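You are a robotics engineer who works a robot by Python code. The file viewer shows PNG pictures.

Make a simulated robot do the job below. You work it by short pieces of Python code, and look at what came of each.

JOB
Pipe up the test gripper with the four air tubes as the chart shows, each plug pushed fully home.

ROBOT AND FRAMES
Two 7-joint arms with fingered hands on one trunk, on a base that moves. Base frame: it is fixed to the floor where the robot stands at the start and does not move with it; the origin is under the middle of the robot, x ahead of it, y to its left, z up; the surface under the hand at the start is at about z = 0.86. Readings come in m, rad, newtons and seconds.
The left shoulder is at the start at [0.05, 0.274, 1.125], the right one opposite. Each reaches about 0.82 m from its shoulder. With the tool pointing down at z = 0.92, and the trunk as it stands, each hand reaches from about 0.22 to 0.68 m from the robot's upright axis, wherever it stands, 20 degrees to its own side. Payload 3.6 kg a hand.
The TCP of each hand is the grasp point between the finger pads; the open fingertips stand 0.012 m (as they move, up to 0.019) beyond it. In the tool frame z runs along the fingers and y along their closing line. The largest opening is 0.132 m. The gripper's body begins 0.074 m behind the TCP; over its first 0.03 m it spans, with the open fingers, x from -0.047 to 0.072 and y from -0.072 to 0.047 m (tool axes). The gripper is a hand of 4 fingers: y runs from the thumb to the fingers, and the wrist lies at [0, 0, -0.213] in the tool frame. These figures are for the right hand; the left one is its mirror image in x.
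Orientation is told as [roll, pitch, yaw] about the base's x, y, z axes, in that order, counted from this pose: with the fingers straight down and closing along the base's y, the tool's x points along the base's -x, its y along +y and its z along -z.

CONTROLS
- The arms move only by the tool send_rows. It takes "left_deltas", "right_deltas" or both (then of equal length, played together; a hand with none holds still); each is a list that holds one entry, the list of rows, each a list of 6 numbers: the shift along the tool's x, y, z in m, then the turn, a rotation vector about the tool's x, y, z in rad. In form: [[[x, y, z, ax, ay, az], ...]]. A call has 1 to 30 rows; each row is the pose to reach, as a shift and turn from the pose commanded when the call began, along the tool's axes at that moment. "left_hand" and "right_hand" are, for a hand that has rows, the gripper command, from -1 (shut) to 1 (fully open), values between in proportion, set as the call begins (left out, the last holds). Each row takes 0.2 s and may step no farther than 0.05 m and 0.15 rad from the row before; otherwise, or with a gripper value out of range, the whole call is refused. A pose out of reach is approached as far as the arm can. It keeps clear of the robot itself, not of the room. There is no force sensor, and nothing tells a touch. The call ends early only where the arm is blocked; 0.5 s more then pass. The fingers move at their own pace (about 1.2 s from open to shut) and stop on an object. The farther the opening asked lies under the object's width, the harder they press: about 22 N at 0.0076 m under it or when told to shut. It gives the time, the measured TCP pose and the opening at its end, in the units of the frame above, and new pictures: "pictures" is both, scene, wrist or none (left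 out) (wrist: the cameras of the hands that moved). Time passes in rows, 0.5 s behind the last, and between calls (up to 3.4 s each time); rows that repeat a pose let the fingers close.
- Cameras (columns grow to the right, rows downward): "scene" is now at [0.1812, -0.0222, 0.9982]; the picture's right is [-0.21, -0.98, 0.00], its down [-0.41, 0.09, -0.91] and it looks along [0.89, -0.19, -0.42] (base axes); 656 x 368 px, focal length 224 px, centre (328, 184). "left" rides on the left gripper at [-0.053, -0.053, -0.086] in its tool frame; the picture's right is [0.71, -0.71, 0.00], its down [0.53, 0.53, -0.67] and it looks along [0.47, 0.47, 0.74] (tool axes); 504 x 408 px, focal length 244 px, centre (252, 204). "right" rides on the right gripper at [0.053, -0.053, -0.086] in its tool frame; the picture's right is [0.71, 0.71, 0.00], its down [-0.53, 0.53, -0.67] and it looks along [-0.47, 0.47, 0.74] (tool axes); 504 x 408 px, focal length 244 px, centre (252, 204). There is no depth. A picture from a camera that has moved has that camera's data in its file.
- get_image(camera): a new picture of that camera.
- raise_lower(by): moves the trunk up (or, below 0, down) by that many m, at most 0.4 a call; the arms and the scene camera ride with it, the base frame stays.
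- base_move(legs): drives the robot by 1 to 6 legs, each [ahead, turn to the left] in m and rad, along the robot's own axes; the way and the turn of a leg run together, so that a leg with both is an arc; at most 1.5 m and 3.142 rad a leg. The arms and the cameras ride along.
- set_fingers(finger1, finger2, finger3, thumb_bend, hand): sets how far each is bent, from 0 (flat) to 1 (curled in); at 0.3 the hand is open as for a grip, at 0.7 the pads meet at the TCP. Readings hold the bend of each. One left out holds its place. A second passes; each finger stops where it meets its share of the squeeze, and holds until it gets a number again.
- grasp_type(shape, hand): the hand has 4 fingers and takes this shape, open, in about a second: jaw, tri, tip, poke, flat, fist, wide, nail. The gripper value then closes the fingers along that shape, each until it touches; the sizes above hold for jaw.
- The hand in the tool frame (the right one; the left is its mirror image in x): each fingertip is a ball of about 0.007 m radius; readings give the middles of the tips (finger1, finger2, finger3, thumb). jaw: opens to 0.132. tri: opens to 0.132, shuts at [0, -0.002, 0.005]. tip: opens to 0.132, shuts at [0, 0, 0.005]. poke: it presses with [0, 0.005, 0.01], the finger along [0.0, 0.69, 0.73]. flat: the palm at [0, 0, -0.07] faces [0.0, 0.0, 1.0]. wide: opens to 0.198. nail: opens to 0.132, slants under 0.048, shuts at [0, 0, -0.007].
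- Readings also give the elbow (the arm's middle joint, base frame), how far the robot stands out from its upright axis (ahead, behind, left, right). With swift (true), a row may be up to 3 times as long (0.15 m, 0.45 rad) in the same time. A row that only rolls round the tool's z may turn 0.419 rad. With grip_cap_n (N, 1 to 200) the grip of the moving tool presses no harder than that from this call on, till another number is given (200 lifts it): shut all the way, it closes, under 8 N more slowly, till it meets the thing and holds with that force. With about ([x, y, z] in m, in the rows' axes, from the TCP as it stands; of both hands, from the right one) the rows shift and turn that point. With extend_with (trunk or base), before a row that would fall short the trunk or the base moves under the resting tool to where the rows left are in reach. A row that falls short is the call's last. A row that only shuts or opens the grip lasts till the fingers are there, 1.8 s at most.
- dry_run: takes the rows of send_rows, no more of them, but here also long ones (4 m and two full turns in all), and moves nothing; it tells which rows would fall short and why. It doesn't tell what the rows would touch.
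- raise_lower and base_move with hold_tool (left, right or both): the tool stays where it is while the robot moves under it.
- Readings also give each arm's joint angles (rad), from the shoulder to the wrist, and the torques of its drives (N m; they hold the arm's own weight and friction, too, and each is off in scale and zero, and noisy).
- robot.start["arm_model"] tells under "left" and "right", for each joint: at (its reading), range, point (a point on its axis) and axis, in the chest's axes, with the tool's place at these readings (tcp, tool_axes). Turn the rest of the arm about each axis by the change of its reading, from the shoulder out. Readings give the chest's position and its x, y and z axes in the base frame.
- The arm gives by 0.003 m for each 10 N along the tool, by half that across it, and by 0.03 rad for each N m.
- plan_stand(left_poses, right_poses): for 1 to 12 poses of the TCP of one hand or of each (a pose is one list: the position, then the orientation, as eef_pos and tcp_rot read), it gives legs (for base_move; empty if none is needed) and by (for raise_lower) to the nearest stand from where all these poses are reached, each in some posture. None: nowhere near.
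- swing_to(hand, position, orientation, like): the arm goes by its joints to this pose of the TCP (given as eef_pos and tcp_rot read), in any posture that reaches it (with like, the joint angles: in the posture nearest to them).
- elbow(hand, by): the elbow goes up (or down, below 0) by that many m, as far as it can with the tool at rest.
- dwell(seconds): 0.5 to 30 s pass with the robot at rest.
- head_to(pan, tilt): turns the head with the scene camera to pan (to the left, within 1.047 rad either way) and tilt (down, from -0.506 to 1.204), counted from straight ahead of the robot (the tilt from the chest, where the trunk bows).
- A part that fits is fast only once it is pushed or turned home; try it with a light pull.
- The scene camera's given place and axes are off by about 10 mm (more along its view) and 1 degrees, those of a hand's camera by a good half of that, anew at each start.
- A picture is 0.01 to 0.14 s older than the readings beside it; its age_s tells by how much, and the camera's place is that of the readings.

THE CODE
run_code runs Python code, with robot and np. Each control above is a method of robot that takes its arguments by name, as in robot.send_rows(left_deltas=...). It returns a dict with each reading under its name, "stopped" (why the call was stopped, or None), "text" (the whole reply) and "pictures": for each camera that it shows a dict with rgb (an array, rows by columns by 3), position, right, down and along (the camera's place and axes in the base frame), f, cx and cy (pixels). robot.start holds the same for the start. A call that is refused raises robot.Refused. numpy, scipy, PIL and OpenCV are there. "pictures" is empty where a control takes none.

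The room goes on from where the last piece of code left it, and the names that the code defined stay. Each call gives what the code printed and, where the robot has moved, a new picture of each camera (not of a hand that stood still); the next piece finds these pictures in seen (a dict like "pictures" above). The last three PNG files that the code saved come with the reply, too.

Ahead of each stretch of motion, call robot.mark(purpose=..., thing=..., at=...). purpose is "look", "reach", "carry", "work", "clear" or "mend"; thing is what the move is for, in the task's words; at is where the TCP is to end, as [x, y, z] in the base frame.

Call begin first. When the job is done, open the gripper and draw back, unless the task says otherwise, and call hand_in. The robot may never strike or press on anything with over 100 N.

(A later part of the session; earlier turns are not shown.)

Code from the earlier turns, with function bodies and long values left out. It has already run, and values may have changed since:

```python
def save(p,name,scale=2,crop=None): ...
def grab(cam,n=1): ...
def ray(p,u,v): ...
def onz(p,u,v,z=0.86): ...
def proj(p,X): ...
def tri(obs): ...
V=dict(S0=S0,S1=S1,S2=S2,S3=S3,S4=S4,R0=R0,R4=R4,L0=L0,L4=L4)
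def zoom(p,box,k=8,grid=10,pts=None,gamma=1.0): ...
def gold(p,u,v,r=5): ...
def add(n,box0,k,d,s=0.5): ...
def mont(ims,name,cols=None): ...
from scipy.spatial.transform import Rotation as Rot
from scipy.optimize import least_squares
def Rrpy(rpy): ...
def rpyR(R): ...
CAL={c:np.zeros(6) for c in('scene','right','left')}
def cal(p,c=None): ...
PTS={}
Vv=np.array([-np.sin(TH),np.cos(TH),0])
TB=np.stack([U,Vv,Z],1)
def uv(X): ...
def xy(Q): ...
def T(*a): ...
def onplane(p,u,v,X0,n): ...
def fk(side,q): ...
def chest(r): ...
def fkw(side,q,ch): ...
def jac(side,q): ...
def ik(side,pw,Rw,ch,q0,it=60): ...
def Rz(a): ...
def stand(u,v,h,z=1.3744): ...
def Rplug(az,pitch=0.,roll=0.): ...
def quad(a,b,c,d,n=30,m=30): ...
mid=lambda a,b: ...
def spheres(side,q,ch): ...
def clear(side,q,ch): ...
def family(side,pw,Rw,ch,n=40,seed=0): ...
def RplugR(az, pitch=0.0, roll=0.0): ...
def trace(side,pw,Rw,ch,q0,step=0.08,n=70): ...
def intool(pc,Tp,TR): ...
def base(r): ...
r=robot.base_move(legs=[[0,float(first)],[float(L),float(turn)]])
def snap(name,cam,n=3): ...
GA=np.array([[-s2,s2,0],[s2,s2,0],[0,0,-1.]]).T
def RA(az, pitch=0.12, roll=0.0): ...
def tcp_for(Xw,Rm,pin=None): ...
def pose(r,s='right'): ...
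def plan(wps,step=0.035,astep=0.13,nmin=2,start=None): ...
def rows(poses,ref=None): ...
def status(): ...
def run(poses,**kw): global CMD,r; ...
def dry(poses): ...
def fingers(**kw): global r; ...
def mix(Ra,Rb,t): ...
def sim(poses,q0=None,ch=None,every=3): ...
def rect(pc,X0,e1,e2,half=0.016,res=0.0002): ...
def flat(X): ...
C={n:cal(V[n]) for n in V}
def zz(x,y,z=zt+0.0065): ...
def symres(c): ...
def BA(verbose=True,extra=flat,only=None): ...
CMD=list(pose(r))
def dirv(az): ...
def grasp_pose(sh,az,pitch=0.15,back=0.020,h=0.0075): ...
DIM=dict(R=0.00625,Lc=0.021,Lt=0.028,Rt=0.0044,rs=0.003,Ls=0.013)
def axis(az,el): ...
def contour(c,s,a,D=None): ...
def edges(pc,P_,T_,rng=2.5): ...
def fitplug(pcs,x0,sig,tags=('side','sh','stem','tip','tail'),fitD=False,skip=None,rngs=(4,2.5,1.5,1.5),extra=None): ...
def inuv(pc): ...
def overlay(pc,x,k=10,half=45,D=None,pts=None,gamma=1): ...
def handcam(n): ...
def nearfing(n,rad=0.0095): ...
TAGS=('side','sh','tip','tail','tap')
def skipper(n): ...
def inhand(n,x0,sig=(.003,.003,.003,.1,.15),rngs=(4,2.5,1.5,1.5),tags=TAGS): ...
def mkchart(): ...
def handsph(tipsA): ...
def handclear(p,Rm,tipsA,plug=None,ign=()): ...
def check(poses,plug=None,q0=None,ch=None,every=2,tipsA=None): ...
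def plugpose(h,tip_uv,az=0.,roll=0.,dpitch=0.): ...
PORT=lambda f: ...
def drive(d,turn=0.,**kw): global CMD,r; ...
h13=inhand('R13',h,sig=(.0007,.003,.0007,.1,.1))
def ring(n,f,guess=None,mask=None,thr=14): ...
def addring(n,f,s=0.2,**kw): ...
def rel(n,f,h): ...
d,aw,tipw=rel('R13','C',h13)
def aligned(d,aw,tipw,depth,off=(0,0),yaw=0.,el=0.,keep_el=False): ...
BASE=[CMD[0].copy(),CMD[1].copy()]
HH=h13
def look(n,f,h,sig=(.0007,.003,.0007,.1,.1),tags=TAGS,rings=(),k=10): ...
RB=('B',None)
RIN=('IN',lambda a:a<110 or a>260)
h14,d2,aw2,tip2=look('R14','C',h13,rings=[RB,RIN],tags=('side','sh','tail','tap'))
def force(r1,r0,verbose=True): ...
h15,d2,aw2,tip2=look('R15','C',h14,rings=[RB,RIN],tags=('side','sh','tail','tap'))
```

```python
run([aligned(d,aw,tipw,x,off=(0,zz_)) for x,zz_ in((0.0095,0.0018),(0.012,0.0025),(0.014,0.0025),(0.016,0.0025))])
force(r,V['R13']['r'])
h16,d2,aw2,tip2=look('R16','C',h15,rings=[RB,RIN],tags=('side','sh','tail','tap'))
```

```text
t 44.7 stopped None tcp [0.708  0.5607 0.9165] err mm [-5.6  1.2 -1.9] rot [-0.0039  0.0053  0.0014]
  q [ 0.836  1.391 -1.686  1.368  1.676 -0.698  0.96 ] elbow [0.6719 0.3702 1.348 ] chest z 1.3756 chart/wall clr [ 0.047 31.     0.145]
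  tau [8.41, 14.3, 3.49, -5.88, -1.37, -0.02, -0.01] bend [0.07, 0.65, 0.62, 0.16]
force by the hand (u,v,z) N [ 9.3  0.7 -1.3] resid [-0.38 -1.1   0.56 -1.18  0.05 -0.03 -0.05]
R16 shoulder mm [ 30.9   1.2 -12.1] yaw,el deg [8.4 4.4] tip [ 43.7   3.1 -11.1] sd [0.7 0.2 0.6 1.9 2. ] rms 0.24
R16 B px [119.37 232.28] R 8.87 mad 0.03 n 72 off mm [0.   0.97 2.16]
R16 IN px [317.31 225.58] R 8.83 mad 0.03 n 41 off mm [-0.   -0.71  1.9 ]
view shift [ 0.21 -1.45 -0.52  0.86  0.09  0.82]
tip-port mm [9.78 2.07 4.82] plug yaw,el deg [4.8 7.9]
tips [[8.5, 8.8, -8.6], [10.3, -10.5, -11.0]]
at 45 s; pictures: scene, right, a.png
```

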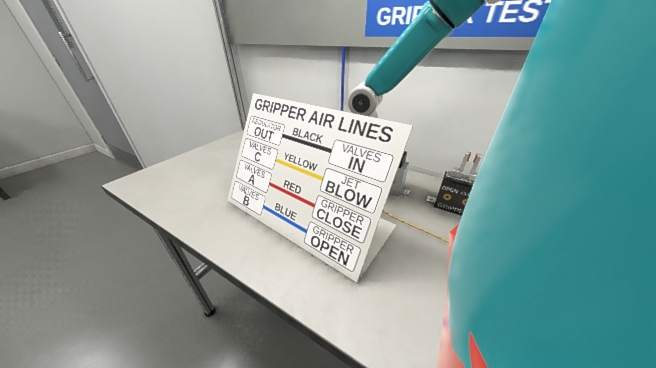

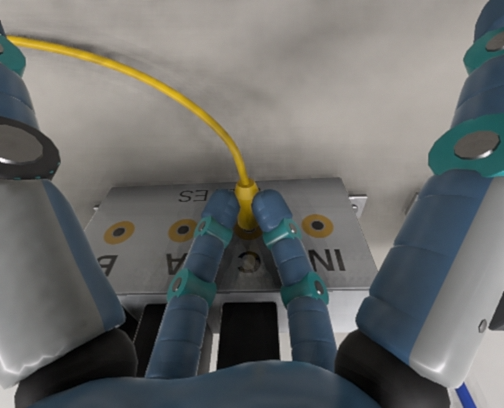

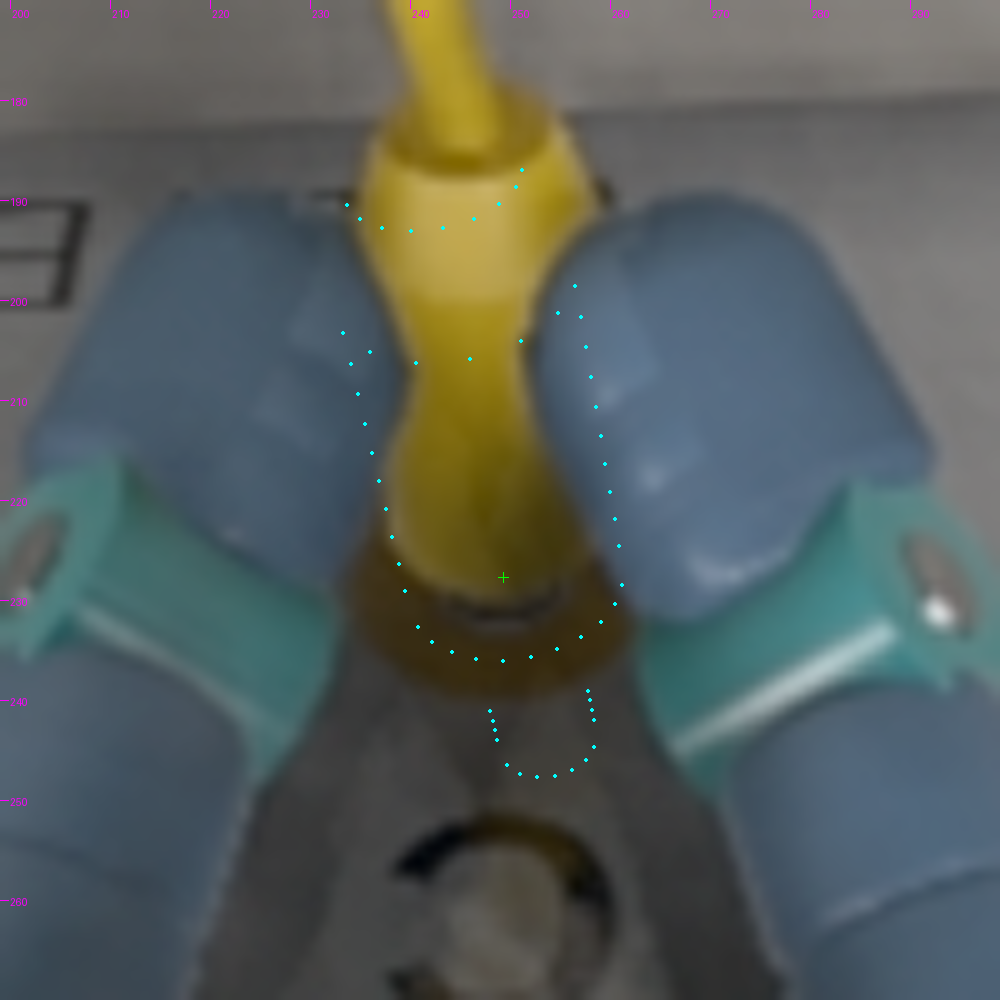

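```python
def seated(n,f,g0,tags=('side','sh','tail','tap'),skip=None,show=True,az0=0,el0=0):
    pc=inuv(C[n]);Pp=PORT(f)
    def ex(y):
        a=axis(*y[3:5]);t=(Pp[0]-y[0])/a[0];return (y[:3]+a*t-Pp)[1:]/0.0003
    o=fitplug([pc],[Pp[0]-g0,Pp[1],Pp[2],az0,el0],np.array([.01,.01,.01,.15,.15]),tags=tags,skip=skip if skip else skipper(n),rngs=(3.5,2,1.5,1.5),extra=ex)
    x=o[0];Tp,TR=pose(V[n]['r']);hc=handcam(n);Rc=np.stack([pc[k] for k in('right','down','along')],1);Rh=np.stack([hc[k] for k in('right','down','along')],1)
    tips=pc['position']+(np.array(V[n]['r']['right_fingertips'])[1:3]@GA-hc['position'])@(Rc@Rh.T).T
    a=axis(*x[3:]);e2=np.cross([0,0,1],a);e2/=np.linalg.norm(e2);e3=np.cross(a,e2)
    print(n,f,'gap mm %.1f'%((Pp[0]-x[0])*1e3),'yaw,el',np.round(np.degrees(x[3:]),1),'sd',np.round(o[2]*[1e3,1e3,1e3,57,57],1),'rms %.2f'%o[3],'fingertips on plug (axial,lat,up)',np.round((tips-x[:3])@np.array([a,e2,e3]).T*1e3,1).tolist())
    return x
xs=[seated('R14','C',0.0105,el0=0.04),seated('R15','C',0.0085,el0=0.06),seated('R16','C',0.0055,el0=0.04)]
mont([overlay(inuv(C[n]),x,7,38,gamma=.7) for n,x in zip(('R14','R15','R16'),xs)],'a.png')
print(handclear(*pose(r),np.array(r['right_fingertips'])@GA))
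save(V['R16'],'b.png',2.5)
```

```text
R14 C gap mm 9.6 yaw,el [0.6 6. ] sd [0.6 0.1 0.3 1.  1. ] rms 0.26 fingertips on plug (axial,lat,up) [[-24.3, 9.7, 5.2], [-23.6, -10.2, 3.5]]
R15 C gap mm 6.9 yaw,el [1.7 7.5] sd [0.5 0.1 0.3 1.1 1. ] rms 0.35 fingertips on plug (axial,lat,up) [[-23.0, 10.1, 6.9], [-22.9, -10.0, 4.1]]
R16 C gap mm 4.5 yaw,el [-1.2  5.3] sd [0.6 0.2 0.3 1.1 1.1] rms 0.36 fingertips on plug (axial,lat,up) [[-20.2, 9.6, 7.5], [-19.3, -9.8, 5.2]]
[(-1.1, 'valves', 'k1'), (14.3, 'sol', 'k2'), (22.4, 'chart', 'f3')]
at 45 s; pictures: a.png, b.png
```

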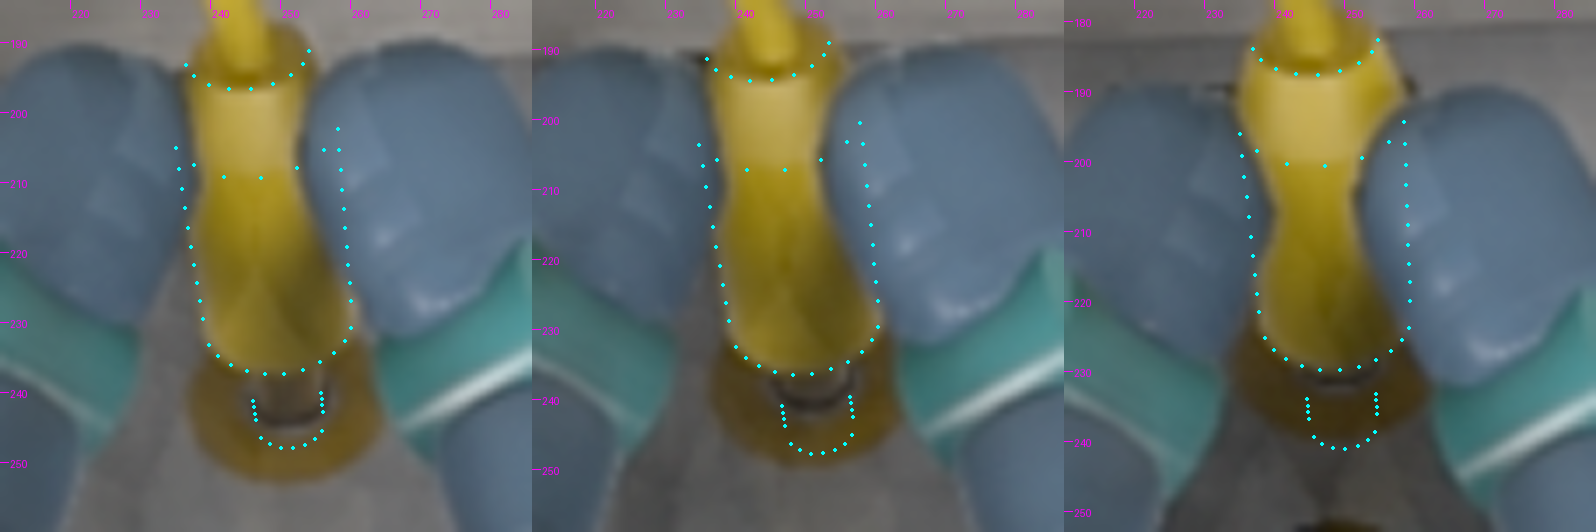

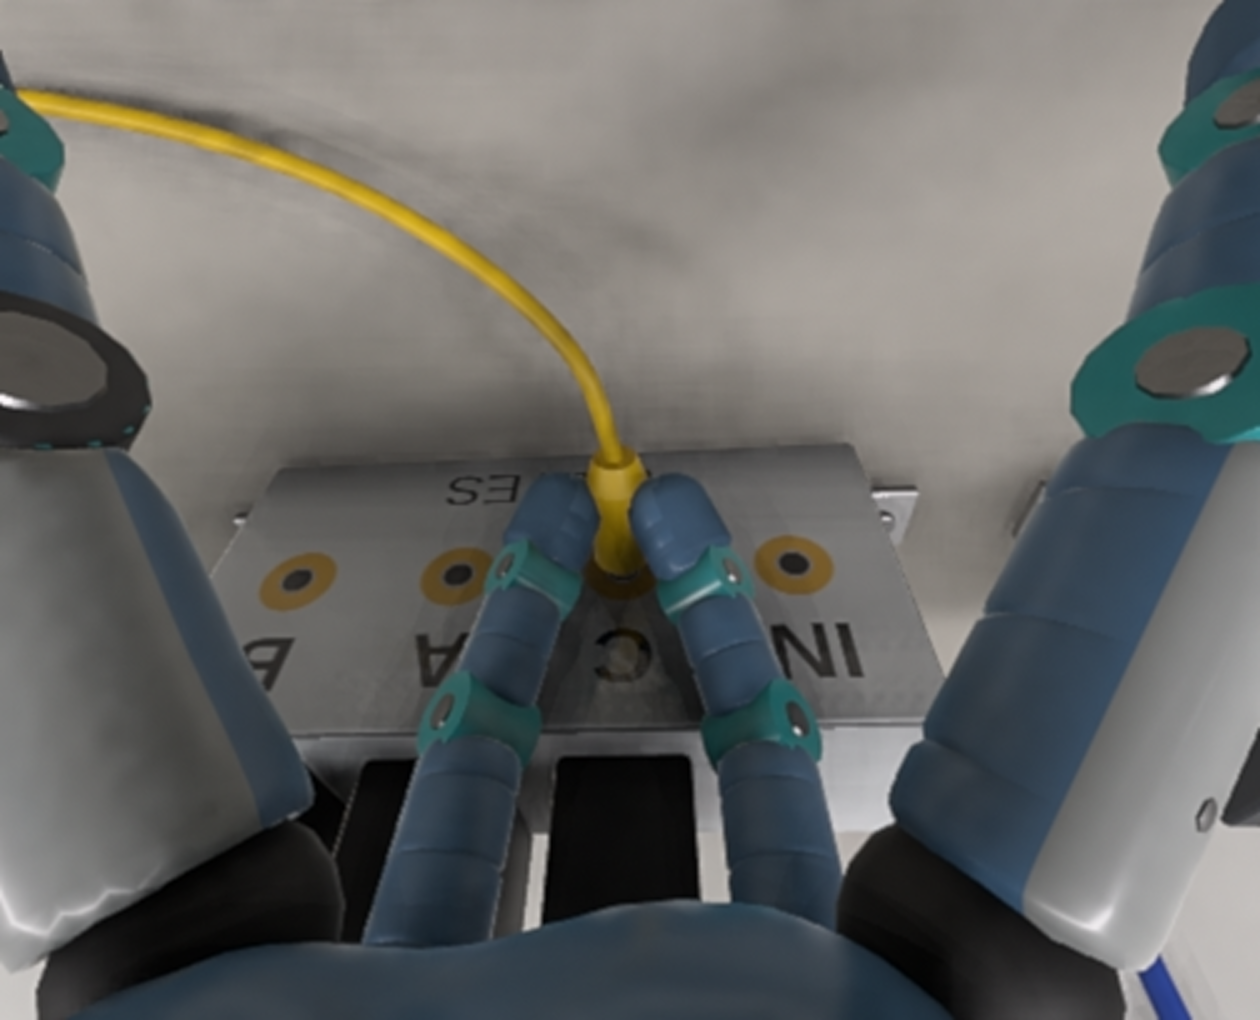

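```python
print(r['right_fingertips'])
run([aligned(d,aw,tipw,x,off=(0,zz_)) for x,zz_ in((0.0135,0.0015),(0.011,0.0005))])
force(r,V['R13']['r']);print(r['right_fingertips'])
def look2(n,f,g0,rings,el0=0.04,k=10,**kw):
    snap(n,'right',5);C[n]=cal(V[n])
    px=[ring(n,g,mask=m) for g,m in rings];X=np.array([PTS[g] for g,m in rings]);c0=CAL['right']
    if rings:
        s=least_squares(lambda x:np.r_[(proj(cal(V[n],c0+x),X)-px).ravel()/0.15,x/[.0007,.0007,.0007,.001,.001,.001]],np.zeros(6),x_scale=1e-3)
        C[n]=cal(V[n],c0+s.x);print('view shift',np.round(s.x*1e3,2))
    x=seated(n,f,g0,el0=el0,**kw);overlay(inuv(C[n]),x,k,45,pts=proj(C[n],[PTS[f]]),gamma=.7).save('a.png');return x
x17=look2('R17','C',0.0055,[RB,RIN])
```

```text
[[0.0957, -0.0004, -0.0087], [0.0002, 0.0122, 0.0086], [-0.0147, -0.0002, 0.011], [-0.0003, -0.0971, -0.0103]]
t 45.3 stopped None tcp [0.7068 0.5612 0.9157] err mm [-1.8  1.7 -0.7] rot [-0.0037 -0.0025 -0.0013]
  q [ 0.838  1.391 -1.689  1.375  1.656 -0.696  0.984] elbow [0.6719 0.3702 1.348 ] chest z 1.3756 chart/wall clr [ 0.047 31.     0.145]
  tau [8.6, 11.13, 3.35, -2.37, -0.66, 0.08, 0.07] bend [0.07, 0.65, 0.62, 0.16]
force by the hand (u,v,z) N [ 4.3  0.6 -3.6] resid [ 0.21 -0.94  0.19 -0.11 -0.03 -0.03  0.02]
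[[0.0957, -0.0004, -0.0087], [0.0002, 0.0122, 0.0086], [-0.0147, -0.0002, 0.011], [-0.0003, -0.0971, -0.0103]]
R17 B px [120.11 234.06] R 8.96 mad 0.04 n 72 off mm [ 0.    0.18 -0.02]
R17 IN px [317.98 227.01] R 8.91 mad 0.02 n 41 off mm [-0.    0.11 -0.27]
view shift [-0.09  0.12 -0.13  0.    0.03  0.79]
R17 C gap mm 4.6 yaw,el [-0.7  6. ] sd [0.5 0.2 0.3 1.2 0.9] rms 0.32 fingertips on plug (axial,lat,up) [[-20.8, 9.5, 7.0], [-20.1, -9.9, 4.7]]
at 45 s; pictures: scene, a.png
```

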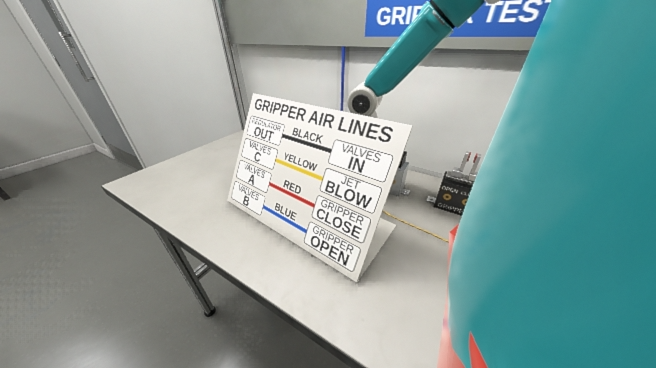

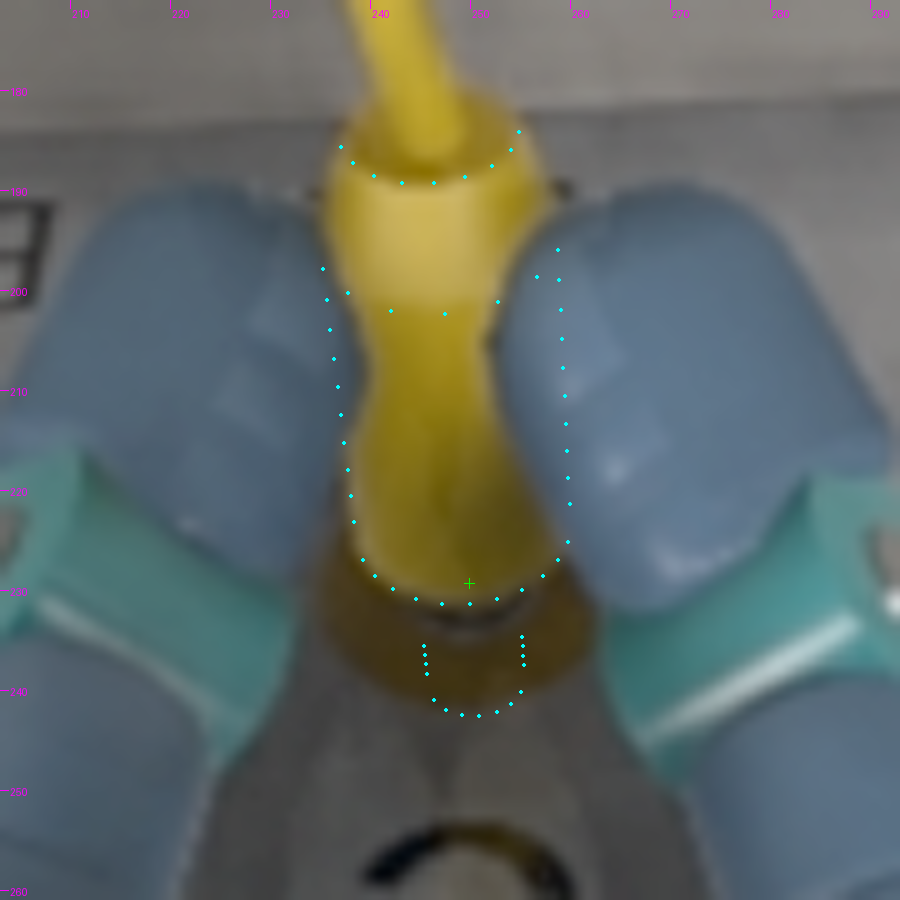

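```python
def about(P0,R0_,pt_hand,dR=np.eye(3),shift=(0,0,0)):
    c=P0+R0_@GA@np.asarray(pt_hand);return c+dR@(P0-c)+xy(shift),dR@R0_
def pitchR(a,az=0.): return Rot.from_rotvec(-(Rz(az)@Vv)*a).as_matrix()
robot.mark(purpose="work",thing="yellow plug into VALVES C",at=(CMD[0]+xy([0.003,0,-0.004])).tolist())
pl_=plan([about(*CMD,[0.0095,0,-0.010],pitchR(0.09),[-0.003,0,0.001])],nmin=2);check(pl_,every=1)
run(pl_);force(r,V['R13']['r'])
fingers(finger2=0.63,finger3=0.63)
x18=look2('R18','C',0.005,[RB,RIN]);print(r['right_fingertips'])
```

```text
0  [ 0.86  1.38 -1.72  1.41  1.56 -0.69  1.09] [0.67 0.38 1.35] arm 42(31) [(2.1, 'valves', 'k1'), (16.5, 'sol', 'k1')]
1  [ 0.88  1.38 -1.75  1.44  1.46 -0.7   1.2 ] [0.67 0.38 1.35] arm 35(23) [(5.7, 'valves', 'k1'), (18.1, 'chart', 'f3')]
t 46.2 stopped None tcp [0.7072 0.5598 0.9166] err mm [2.4 0.3 0.1] rot [ 0.0011 -0.0034 -0.0008]
  q [ 0.876  1.388 -1.74   1.452  1.442 -0.703  1.215] elbow [0.6714 0.3802 1.353 ] chest z 1.3751 chart/wall clr [ 0.035 23.     0.153]
  tau [9.4, 9.03, 4.0, -0.81, 0.02, 0.13, 0.09] bend [0.07, 0.64, 0.62, 0.16]
force by the hand (u,v,z) N [-0.3  0.1 -1.9] resid [ 0.41 -1.18  0.11 -0.48  0.01 -0.03  0.01]
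None [0.07, 0.63, 0.59, 0.23] tips(n,l,up) mm [[-68.0, 67.4, 8.7], [13.3, 11.9, -5.5], [17.1, -16.4, -9.0], [-67.9, -68.2, 9.0]]
R18 B px [122.61 232.31] R 8.91 mad 0.03 n 72 off mm [0.   0.25 0.81]
R18 IN px [317.08 224.69] R 8.81 mad 0.02 n 41 off mm [ 0.   -0.72  0.65]
view shift [ 0.41 -0.63 -0.7   0.2   0.11  0.52]
R18 C gap mm 4.8 yaw,el [-0.4  4.6] sd [0.6 0.1 0.3 0.6 0.7] rms 0.21 fingertips on plug (axial,lat,up) [[-17.4, 12.5, 10.0], [-15.1, -16.0, 6.8]]
[[0.0957, -0.0004, -0.0087], [-0.001, 0.0178, 0.0055], [-0.0237, 0.0005, 0.009], [-0.0002, -0.0962, -0.009]]
at 47 s; pictures: scene, right, a.png
```

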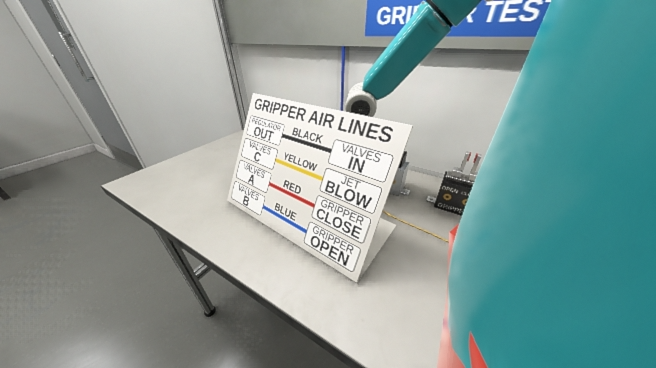

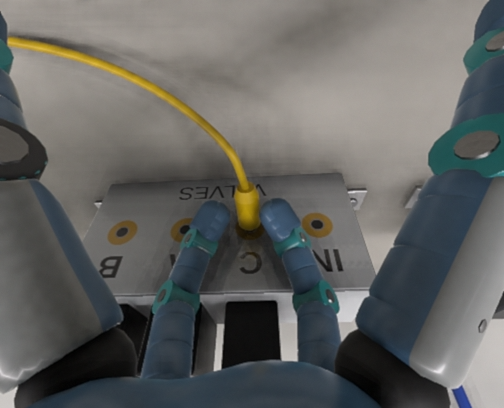

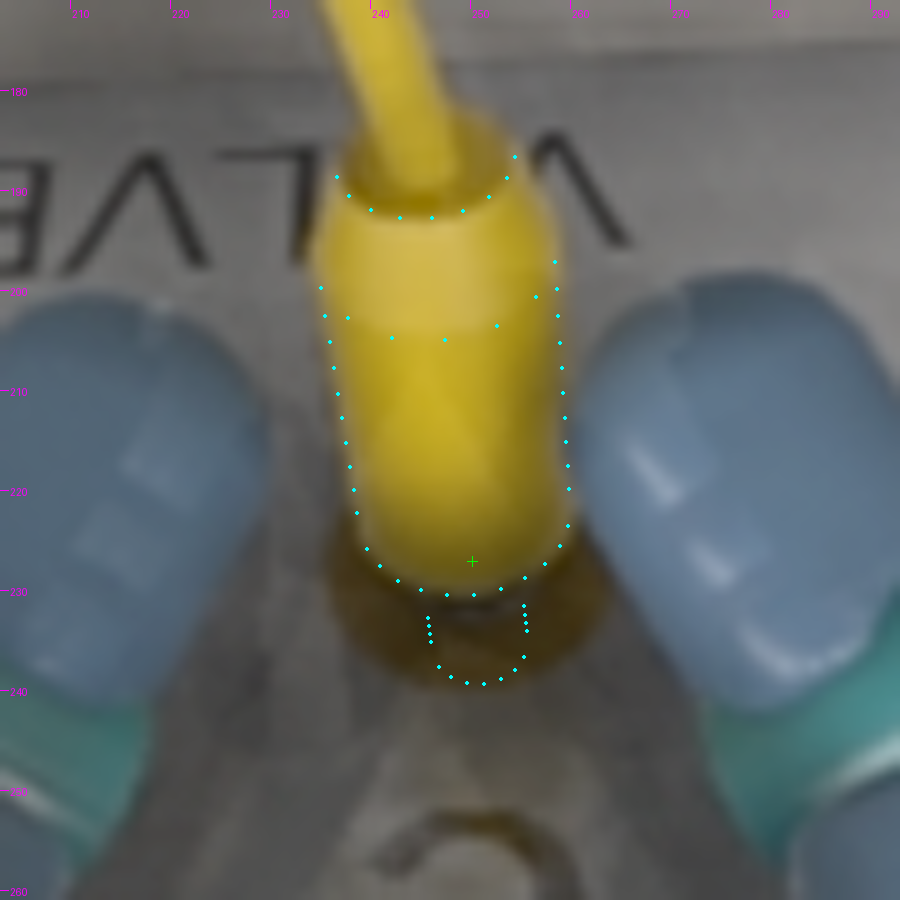

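```python
w1=about(*CMD,[0.008,0,-0.008],pitchR(-0.03),[-0.008,-0.0005,-0.002]);w2=about(*CMD,[0.008,0,-0.008],pitchR(-0.05),[-0.0105,-0.0005,-0.007])
pl_=[w1,w2];check(pl_,every=1)
run(pl_);FREE=dict(r)
fingers(finger2=0.70,finger3=0.70)
x19=look2('R19','C',0.005,[RB,RIN],el0=0.07);print(r['right_fingertips']);status()
```

```text
0  [ 0.87  1.38 -1.73  1.45  1.49 -0.69  1.18] [0.67 0.38 1.35] arm 34(23) [(7.9, 'valves', 'k1'), (12.2, 'chart', 'f3')]
1  [ 0.85  1.37 -1.72  1.43  1.52 -0.68  1.14] [0.67 0.38 1.35] arm 36(23) [(8.4, 'valves', 'k1'), (9.9, 'chart', 'f3')]
t 48.3 stopped None tcp [0.6947 0.5595 0.9089] err mm [ 0.1  0.5 -1. ] rot [ 0.0003  0.0025 -0.0037]
  q [ 0.853  1.377 -1.721  1.433  1.524 -0.684  1.143] elbow [0.6704 0.3764 1.3472] chest z 1.3751 chart/wall clr [ 0.036 31.     0.153]
  tau [8.73, 10.06, 4.48, -1.14, 0.06, 0.03, -0.01] bend [0.07, 0.63, 0.63, 0.11]
None [0.07, 0.68, 0.68, 0.3] tips(n,l,up) mm [[-68.0, 67.4, 8.7], [6.6, 6.4, -7.6], [6.4, -6.6, -6.9], [-68.2, -68.2, 9.1]]
R19 B px [126.36 251.13] R 8.89 mad 0.03 n 72 off mm [0.   1.08 1.03]
R19 IN px [319.11 244.1 ] R 8.78 mad 0.02 n 41 off mm [-0.   -0.05  0.84]
view shift [-0.28 -0.84 -0.7   0.25 -0.07  0.63]
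R19 C gap mm 5.0 yaw,el [1.1 4.8] sd [0.6 0.1 0.3 1.7 0.8] rms 0.14 fingertips on plug (axial,lat,up) [[-33.2, 7.2, 2.0], [-34.7, -5.7, 2.7]]
[[0.0957, -0.0004, -0.0087], [-0.0002, 0.0092, 0.0076], [-0.0092, -0.0002, 0.0069], [0.0, -0.0964, -0.0091]]
t 49.6 stopped None tcp [0.6952 0.56   0.9101] err mm [0.5 0.9 0.2] rot [ 0.0001 -0.0003 -0.0035]
  q [ 0.853  1.379 -1.721  1.433  1.522 -0.686  1.143] elbow [0.6704 0.3775 1.3481] chest z 1.3751 chart/wall clr [ 0.036 31.     0.152]
  tau [8.15, 8.58, 3.89, -0.16, 0.39, 0.05, 0.05] bend [0.07, 0.68, 0.68, 0.3]
at 50 s; pictures: scene, right, a.png
```

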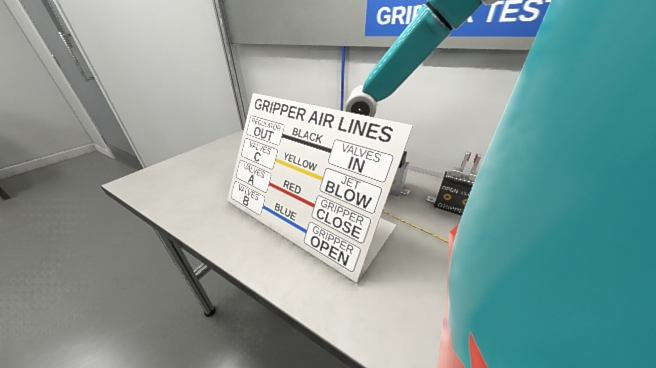

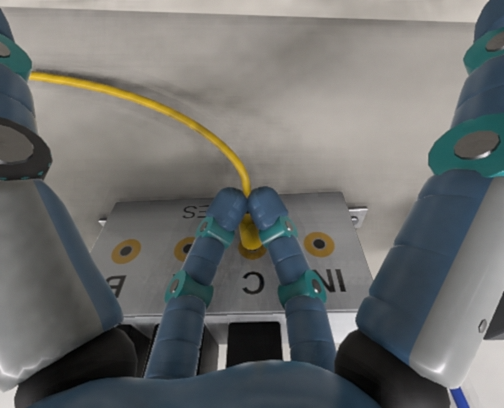

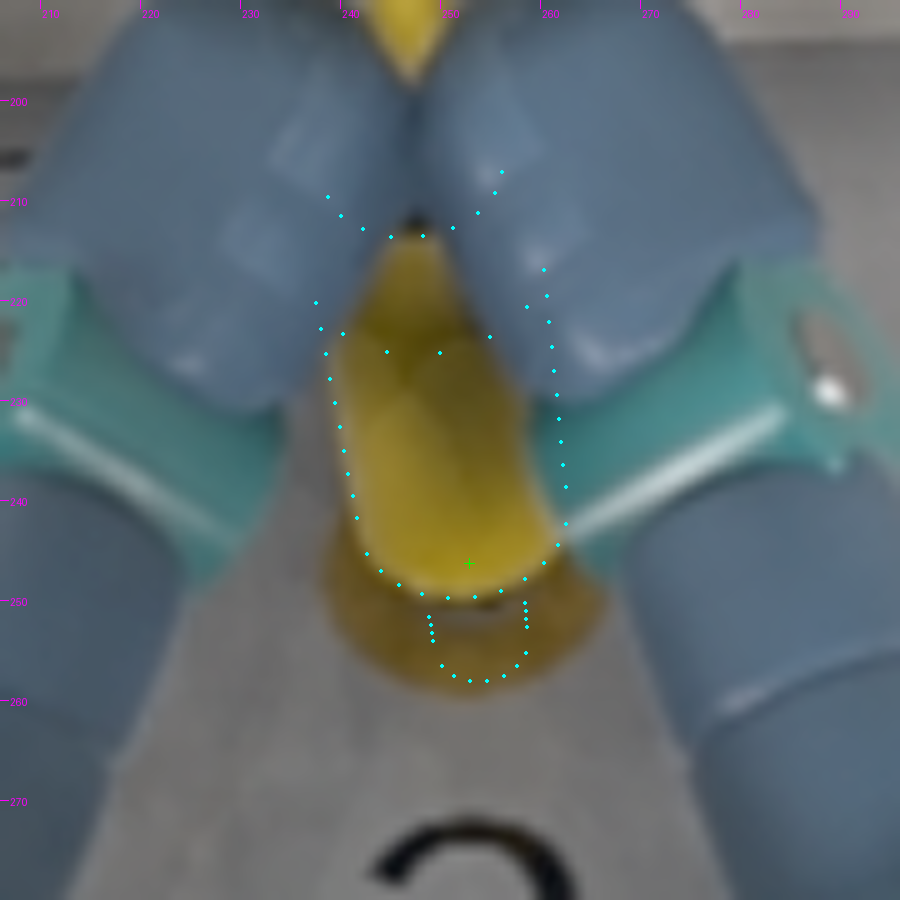

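```python
B0=[CMD[0].copy(),CMD[1].copy()]
def sh(x,y=0,z=0): return (B0[0]+xy([x,y,z]),B0[1])
run([sh(x,0,x*0.06) for x in(0.003,0.006,0.009,0.011,0.013)]);force(r,FREE)
x20=look2('R20','C',0.002,[RB,RIN],el0=0.04);print(r['right_fingertips'])
```

```text
t 51.1 stopped None tcp [0.6979 0.5612 0.9102] err mm [-9.7  2.2 -0.5] rot [0.0003 0.0131 0.0018]
  q [ 0.843  1.374 -1.703  1.403  1.569 -0.686  1.082] elbow [0.6758 0.3793 1.3458] chest z 1.3751 chart/wall clr [ 0.039 31.     0.153]
  tau [8.23, 17.75, 2.75, -7.66, -2.13, -0.53, 0.09] bend [0.07, 0.69, 0.69, 0.13]
force by the hand (u,v,z) N [15.1  0.9  0.2] resid [ 0.11 -0.36  0.02  0.32 -0.05  0.01  0.16]
R20 B px [121.53 249.66] R 8.95 mad 0.04 n 72 off mm [-0.    0.16 -0.1 ]
R20 IN px [316.11 242.97] R 8.79 mad 0.01 n 41 off mm [-0.   -0.12 -0.47]
view shift [ 0.08  0.19 -0.46 -0.01  0.18  1.21]
R20 C gap mm 4.2 yaw,el [-4.   2.8] sd [0.6 0.2 0.3 2.2 0.9] rms 0.23 fingertips on plug (axial,lat,up) [[-33.9, 4.5, 3.0], [-34.1, -6.2, 3.0]]
[[0.0957, -0.0004, -0.0087], [-0.0004, 0.0078, 0.0056], [-0.0078, 0.0, 0.0055], [-0.0008, -0.0978, -0.0119]]
at 51 s; pictures: scene, a.png
```

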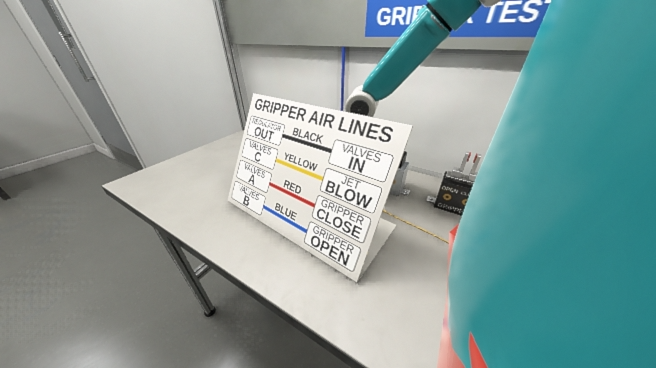

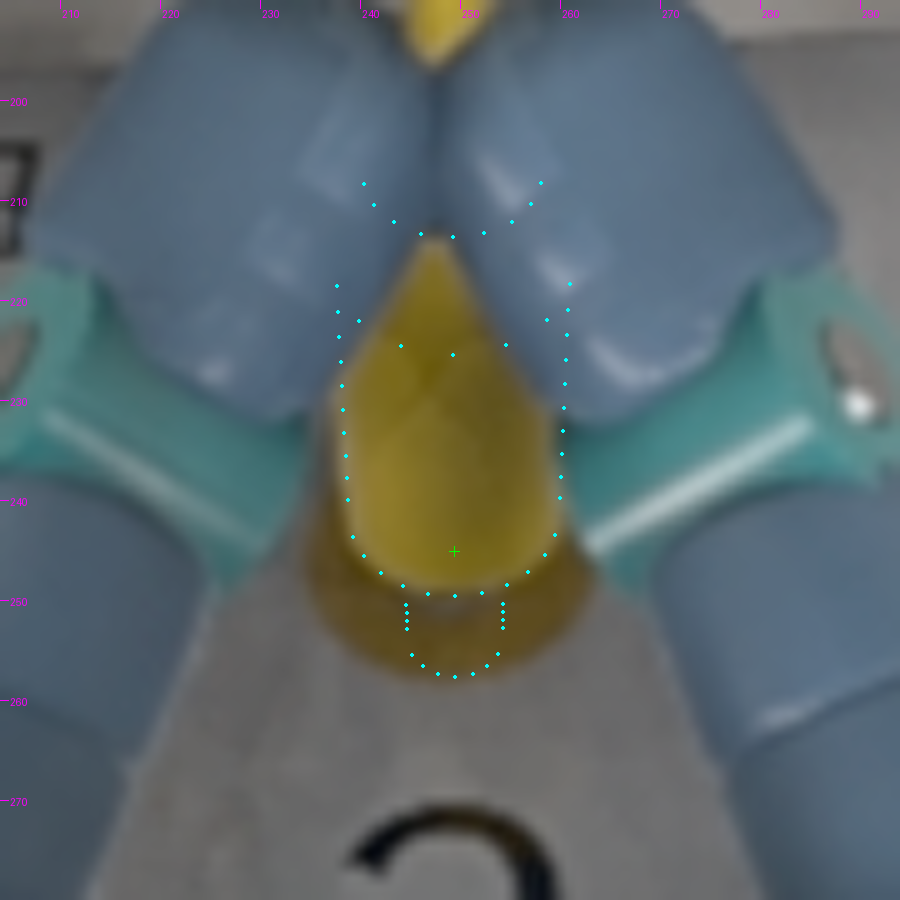

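```python
run([sh(x,y,z) for x,y,z in((0.0145,-0.0018,0.0005),(0.017,-0.0026,0.0005),(0.019,-0.003,0.0005),(0.021,-0.0035,0.0005))]);force(r,FREE)
x21=look2('R21','C',0.002,[RB,RIN],el0=0.02);print(r['right_fingertips'])
```

```text
t 52.4 stopped None tcp [0.7028 0.5599 0.9103] err mm [-12.8   4.4  -0.1] rot [0.0055 0.0177 0.0048]
  q [ 0.829  1.381 -1.696  1.391  1.59  -0.675  1.047] elbow [0.6691 0.3744 1.3481] chest z 1.3759 chart/wall clr [ 0.04  31.     0.151]
  tau [5.79, 21.64, 0.38, -9.94, -2.64, -1.18, 0.05] bend [0.07, 0.69, 0.69, 0.14]
force by the hand (u,v,z) N [20.6 -1.6 -1.4] resid [ 0.05  0.66 -0.25  0.24  0.    0.03  0.05]
R21 B px [119.87 245.92] R 8.89 mad 0.03 n 72 off mm [-0.    1.35  0.58]
R21 IN px [319.51 238.5 ] R 8.87 mad 0.03 n 41 off mm [-0.    0.1   0.21]
view shift [-0.42 -0.41 -1.11  0.13 -0.08  1.23]
R21 C gap mm 0.0 yaw,el [-1.6  2.2] sd [0.5 0.2 0.3 3.2 1.3] rms 0.22 fingertips on plug (axial,lat,up) [[-33.3, 4.7, 2.4], [-33.9, -6.0, 2.4]]
[[0.0957, -0.0004, -0.0087], [-0.0004, 0.0078, 0.0056], [-0.0078, 0.0, 0.0055], [-0.0008, -0.0978, -0.0119]]
at 52 s; pictures: scene, right, a.png
```

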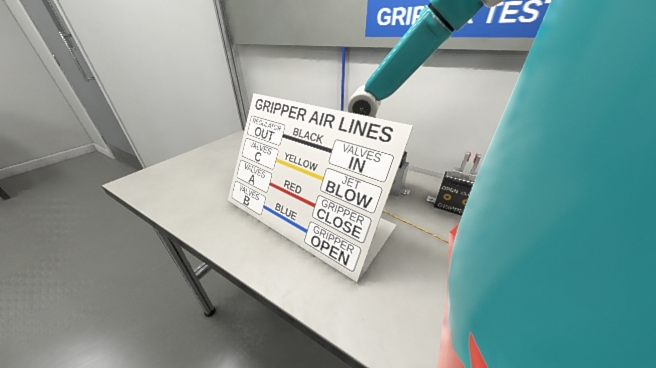

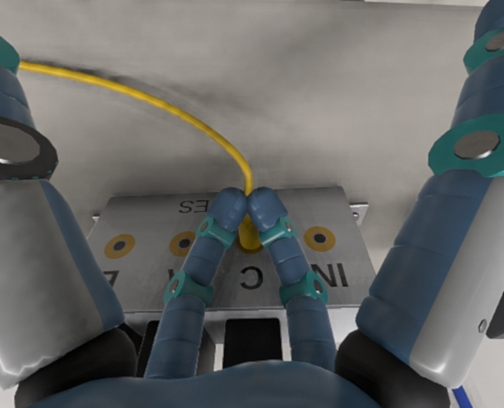

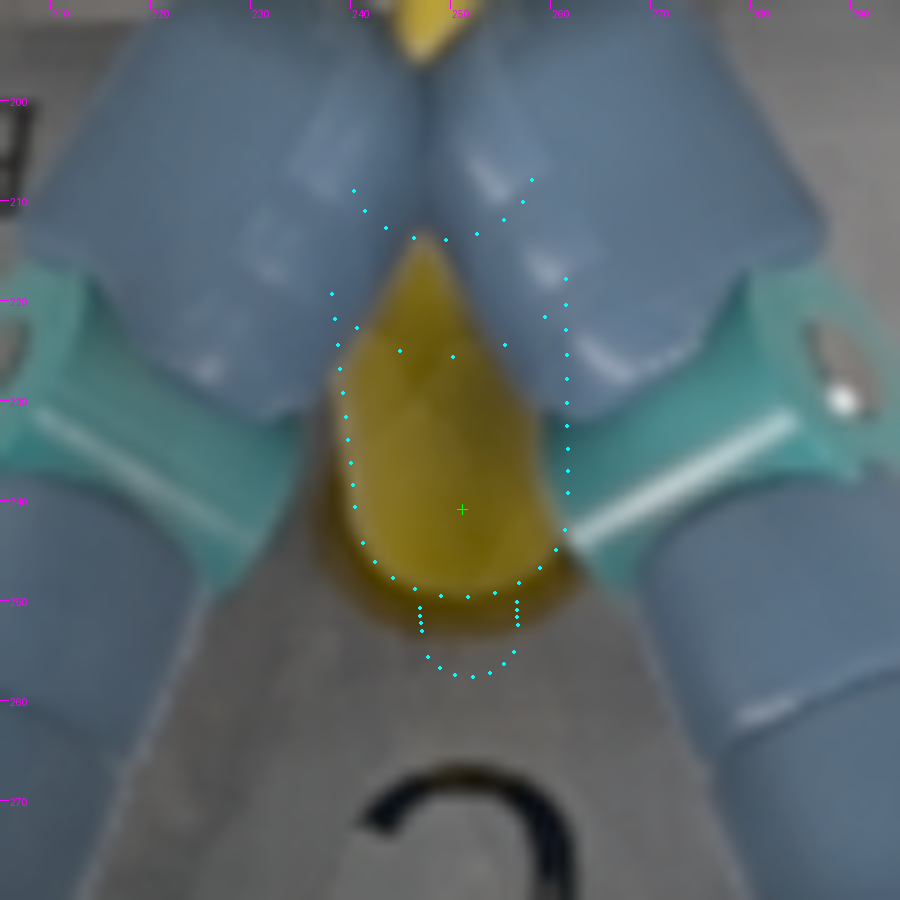

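```python
run([sh(0.0225,-0.004,0.0005),sh(0.024,-0.0044,0.0005)]);force(r,FREE)
x22=look2('R22','C',0.0,[RB,RIN],el0=0.02)
run([sh(0.017,-0.003,0.0003),sh(0.010,-0.001,0),sh(0.005,0,0),sh(0.002,0,0)]);force(r,FREE)
x23=look2('R23','C',0.0,[RB,RIN],el0=0.02);print(r['right_fingertips'])
```

```text
t 52.9 stopped None tcp [0.7031 0.5598 0.9102] err mm [-15.6   5.1  -0.2] rot [0.0076 0.0169 0.007 ]
  q [ 0.827  1.381 -1.695  1.389  1.595 -0.675  1.042] elbow [0.6691 0.3744 1.3481] chest z 1.3759 chart/wall clr [ 0.04  31.     0.151]
  tau [5.15, 22.19, 0.22, -11.48, -2.99, -1.18, 0.1] bend [0.07, 0.69, 0.69, 0.14]
force by the hand (u,v,z) N [23.4 -1.2 -2.8] resid [-0.16  0.19  0.04 -0.16  0.01  0.02  0.12]
R22 B px [119.71 245.98] R 8.88 mad 0.03 n 72 off mm [-0.    1.45  0.63]
R22 IN px [319.74 238.52] R 8.85 mad 0.03 n 41 off mm [-0.    0.15  0.25]
view shift [-0.48 -0.45 -1.13  0.14 -0.1   1.29]
R22 C gap mm -0.3 yaw,el [1.  2.9] sd [0.5 0.2 0.3 4.  1. ] rms 0.35 fingertips on plug (axial,lat,up) [[-33.8, 6.4, 4.0], [-34.3, -4.7, 2.7]]
t 54.2 stopped None tcp [0.7002 0.5606 0.9094] err mm [ 3.6  1.6 -0.5] rot [ 0.0005 -0.0039 -0.0043]
  q [ 0.841  1.379 -1.703  1.421  1.525 -0.691  1.131] elbow [0.671  0.3786 1.3455] chest z 1.3738 chart/wall clr [ 0.039 31.     0.151]
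  tau [8.88, 7.12, 4.25, 1.46, 0.76, 0.22, 0.14] bend [0.07, 0.68, 0.67, 0.15]
force by the hand (u,v,z) N [-4.7 -0.6 -1.6] resid [ 0.61 -0.05 -0.37  0.33 -0.03  0.01  0.12]
R23 B px [123.67 247.47] R 8.97 mad 0.04 n 72 off mm [ 0.    0.74 -0.3 ]
R23 IN px [320.26 240.13] R 8.84 mad 0.02 n 41 off mm [-0.    0.6  -0.55]
view shift [-0.58  0.34 -0.36 -0.07 -0.11  0.85]
R23 C gap mm -0.1 yaw,el [0.9 4.4] sd [0.5 0.1 0.3 1.3 0.7] rms 0.18 fingertips on plug (axial,lat,up) [[-35.2, 6.7, 1.4], [-35.3, -6.7, 1.7]]
[[0.0957, -0.0004, -0.0087], [0.0001, 0.0083, 0.0075], [-0.0101, -0.0004, 0.0073], [0.0001, -0.0985, -0.0119]]
at 54 s; pictures: scene, left, a.png
```

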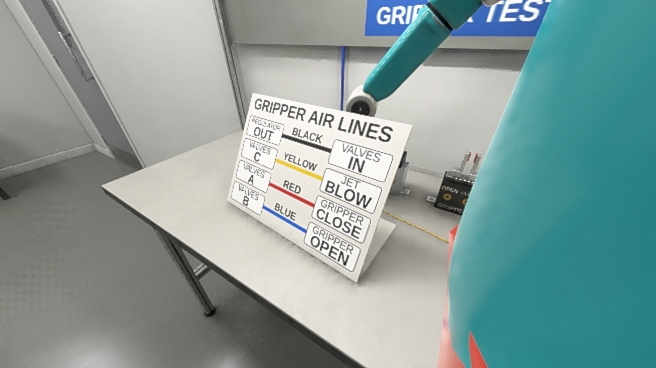

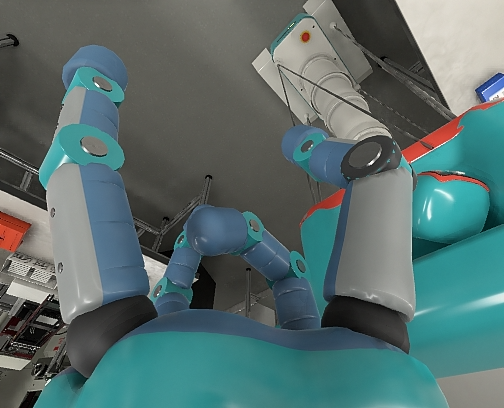

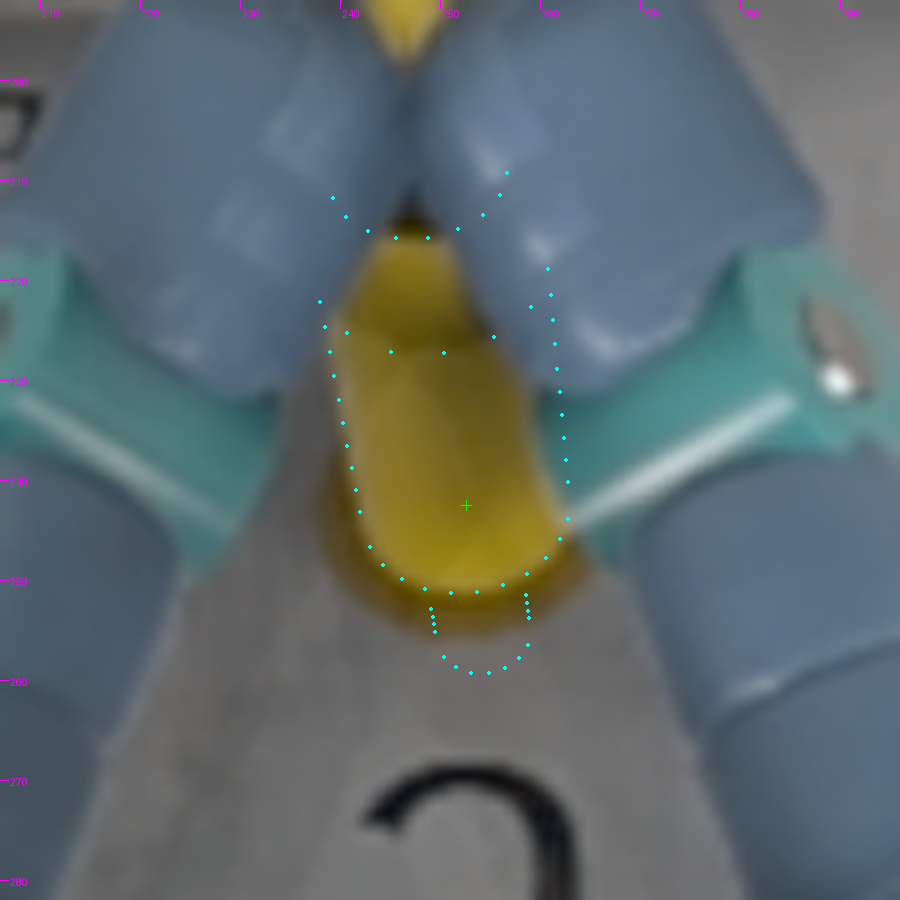

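```python
robot.mark(purpose="clear",thing="yellow plug in VALVES C",at=xy([0.695,0.55,0.972]).tolist())
fingers(finger2=0.58,finger3=0.58)
Rg=RA(np.radians(95),0.10)
wp=[(xy([0.695,0.555,0.968]),RA(0,0.07)),(xy([0.696,0.45,0.975]),RA(np.radians(5),0.07)),(xy([0.675,0.35,0.98]),RA(np.radians(40),0.08)),(xy([0.645,0.20,0.975]),Rg)]
pl_=plan(wp,step=0.032);check(pl_,every=2);dry(pl_)
```

```text
None [0.07, 0.58, 0.57, 0.19] tips(n,l,up) mm [[-68.0, 67.4, 8.7], [19.2, 19.0, -4.5], [19.3, -19.7, -5.5], [-67.5, -66.9, 9.5]]
0  [ 0.87  1.44 -1.7   1.49  1.54 -0.72  1.1 ] [0.68 0.37 1.36] arm 37(31) [(12.6, 'valves', 'f1'), (18.4, 'chart', 'f3')]
2  [ 0.91  1.55 -1.68  1.61  1.57 -0.76  1.02] [0.68 0.35 1.39] arm 26(31) [(26.6, 'valves', 'f2'), (27.9, 'sol', 'f2')]
4  [ 0.84  1.7  -1.73  1.8   1.47 -0.66  1.04] [0.69 0.31 1.42] arm 31(31) [(26.8, 'sol', 'f2'), (27.2, 'valves', 'f2')]
6  [ 0.78  1.81 -1.78  1.93  1.34 -0.55  0.99] [0.69 0.28 1.44] arm 36(31) [(28.2, 'chart', 'f0'), (35.5, 'valves', 'f1')]
8  [ 0.72  1.89 -1.82  2.04  1.17 -0.47  0.88] [0.69 0.26 1.45] arm 60(29) [(39.5, 'grip', 'f2'), (39.6, 'slide', 'f2')]
10  [ 0.66  1.94 -1.87  2.11  0.96 -0.39  0.81] [0.69 0.24 1.46] arm 73(29) [(32.7, 'jaws', 'k2'), (40.4, 'slide', 'f2')]
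12  [ 0.6   1.98 -1.93  2.17  0.64 -0.3   0.83] [0.68 0.23 1.47] arm 98(29) [(36.7, 'jaws', 'k2'), (47.0, 'grip', 'f2')]
14  [ 0.6   2.01 -2.06  2.19  0.18 -0.24  0.99] [0.68 0.23 1.48] arm 128(29) [(46.2, 'jaws', 'k2'), (54.5, 'grip', 'f2')]
16  [ 0.68  2.02 -2.28  2.19 -0.39 -0.23  1.24] [0.68 0.22 1.48] arm 161(29) [(35.3, 'noz', 'f3'), (42.4, 'jet', 'f3')]
18  [ 0.76  2.   -2.5   2.17 -0.89 -0.28  1.44] [0.68 0.22 1.47] arm 195(29) [(23.5, 'noz', 'f3'), (33.7, 'jet', 'f3')]
19  [ 0.76  1.99 -2.53  2.16 -0.99 -0.3   1.47] [0.68 0.22 1.47] arm 202(29) [(22.2, 'noz', 'f3'), (32.0, 'jet', 'f3')]
every row is in reach
right fingertips at the last pose, as now bent (base frame): [[0.595, 0.053, 0.977], [0.646, 0.138, 0.971], [0.685, 0.137, 0.971], [0.729, 0.047, 0.978]]
at 55 s; pictures: scene
```

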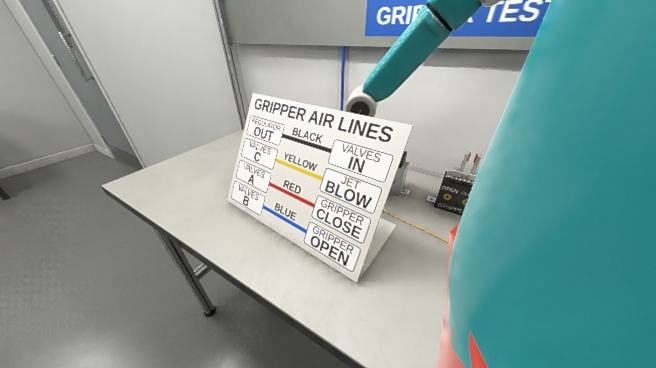

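```python
wp=[(xy([0.695,0.555,0.968]),RA(0,0.07)),(xy([0.696,0.45,0.975]),RA(np.radians(8),0.07)),(xy([0.67,0.39,0.985]),RA(np.radians(55),0.08)),(xy([0.655,0.385,0.985]),RA(np.radians(75),0.1))]
pl_=plan(wp,step=0.032);check(pl_,every=2)
run(pl_)
robot.mark(purpose="reach",thing="yellow tube, second plug",at=xy([0.66,0.19,0.872]).tolist())
drive(-0.19)
snap('R24','right',5);C['R24']=cal(V['R24']);snap('S24','scene',3);save(V['R24'],'a.png',2.5)
```

```text
0  [ 0.87  1.44 -1.7   1.49  1.54 -0.72  1.1 ] [0.68 0.37 1.36] arm 37(31) [(12.9, 'valves', 'f1'), (18.6, 'chart', 'f3')]
2  [ 0.9   1.56 -1.68  1.62  1.57 -0.76  1.01] [0.69 0.35 1.39] arm 26(31) [(26.5, 'valves', 'f2'), (27.5, 'sol', 'f2')]
4  [ 0.83  1.73 -1.74  1.82  1.45 -0.63  1.01] [0.69 0.3  1.42] arm 33(31) [(26.3, 'valves', 'f2'), (28.3, 'sol', 'f2')]
6  [ 0.78  1.81 -1.77  1.93  1.34 -0.56  0.91] [0.69 0.28 1.44] arm 36(31) [(27.0, 'chart', 'f0'), (38.1, 'valves', 'f1')]
8  [ 0.76  1.86 -1.8   2.    1.25 -0.5   0.74] [0.69 0.27 1.45] arm 55(29) [(52.6, 'valves', 'f1'), (54.5, 'grip', 'f2')]
10  [ 0.74  1.9  -1.82  2.06  1.16 -0.46  0.56] [0.69 0.26 1.45] arm 52(29) [(53.7, 'chart', 'palm'), (54.3, 'grip', 'f2')]
12  [ 0.72  1.92 -1.83  2.1   1.08 -0.43  0.39] [0.69 0.25 1.46] arm 49(29) [(50.1, 'chart', 'palm'), (60.6, 'slide', 'f3')]
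14  [ 0.71  1.93 -1.84  2.14  0.99 -0.41  0.23] [0.69 0.25 1.46] arm 45(29) [(46.1, 'chart', 'palm'), (49.4, 'slide', 'f3')]
15  [ 0.71  1.93 -1.84  2.14  0.98 -0.4   0.19] [0.69 0.25 1.46] arm 44(29) [(44.9, 'chart', 'palm'), (47.3, 'slide', 'f3')]
t 59.0 stopped None tcp [0.6559 0.3871 0.9835] err mm [ 0.9  2.1 -1.5] rot [ 0.0013 -0.002  -0.0031]
  q [ 0.663  1.918 -1.794  2.14   0.967 -0.401  0.208] elbow [0.6855 0.2518 1.4602] chest z 1.3768 chart/wall clr [ 0.044 29.     0.146]
  tau [3.22, 10.61, 3.21, 0.29, -0.05, -0.07, 0.09] bend [0.07, 0.57, 0.57, 0.24]
base [0.0956 0.0425 1.542 ]
t 60.9 stopped None tcp [0.6487 0.1924 0.9849] err mm [0. 0. 0.] rot [0. 0. 0.]
  q [ 0.663  1.92  -1.794  2.142  0.965 -0.403  0.208] elbow [0.6843 0.0575 1.4604] chest z 1.3762 chart/wall clr [ 0.21  29.     0.153]
  tau [3.68, 10.16, 3.03, 0.29, -0.09, 0.03, 0.1] bend [0.07, 0.57, 0.57, 0.24]
at 61 s; pictures: scene, right, left, a.png
```

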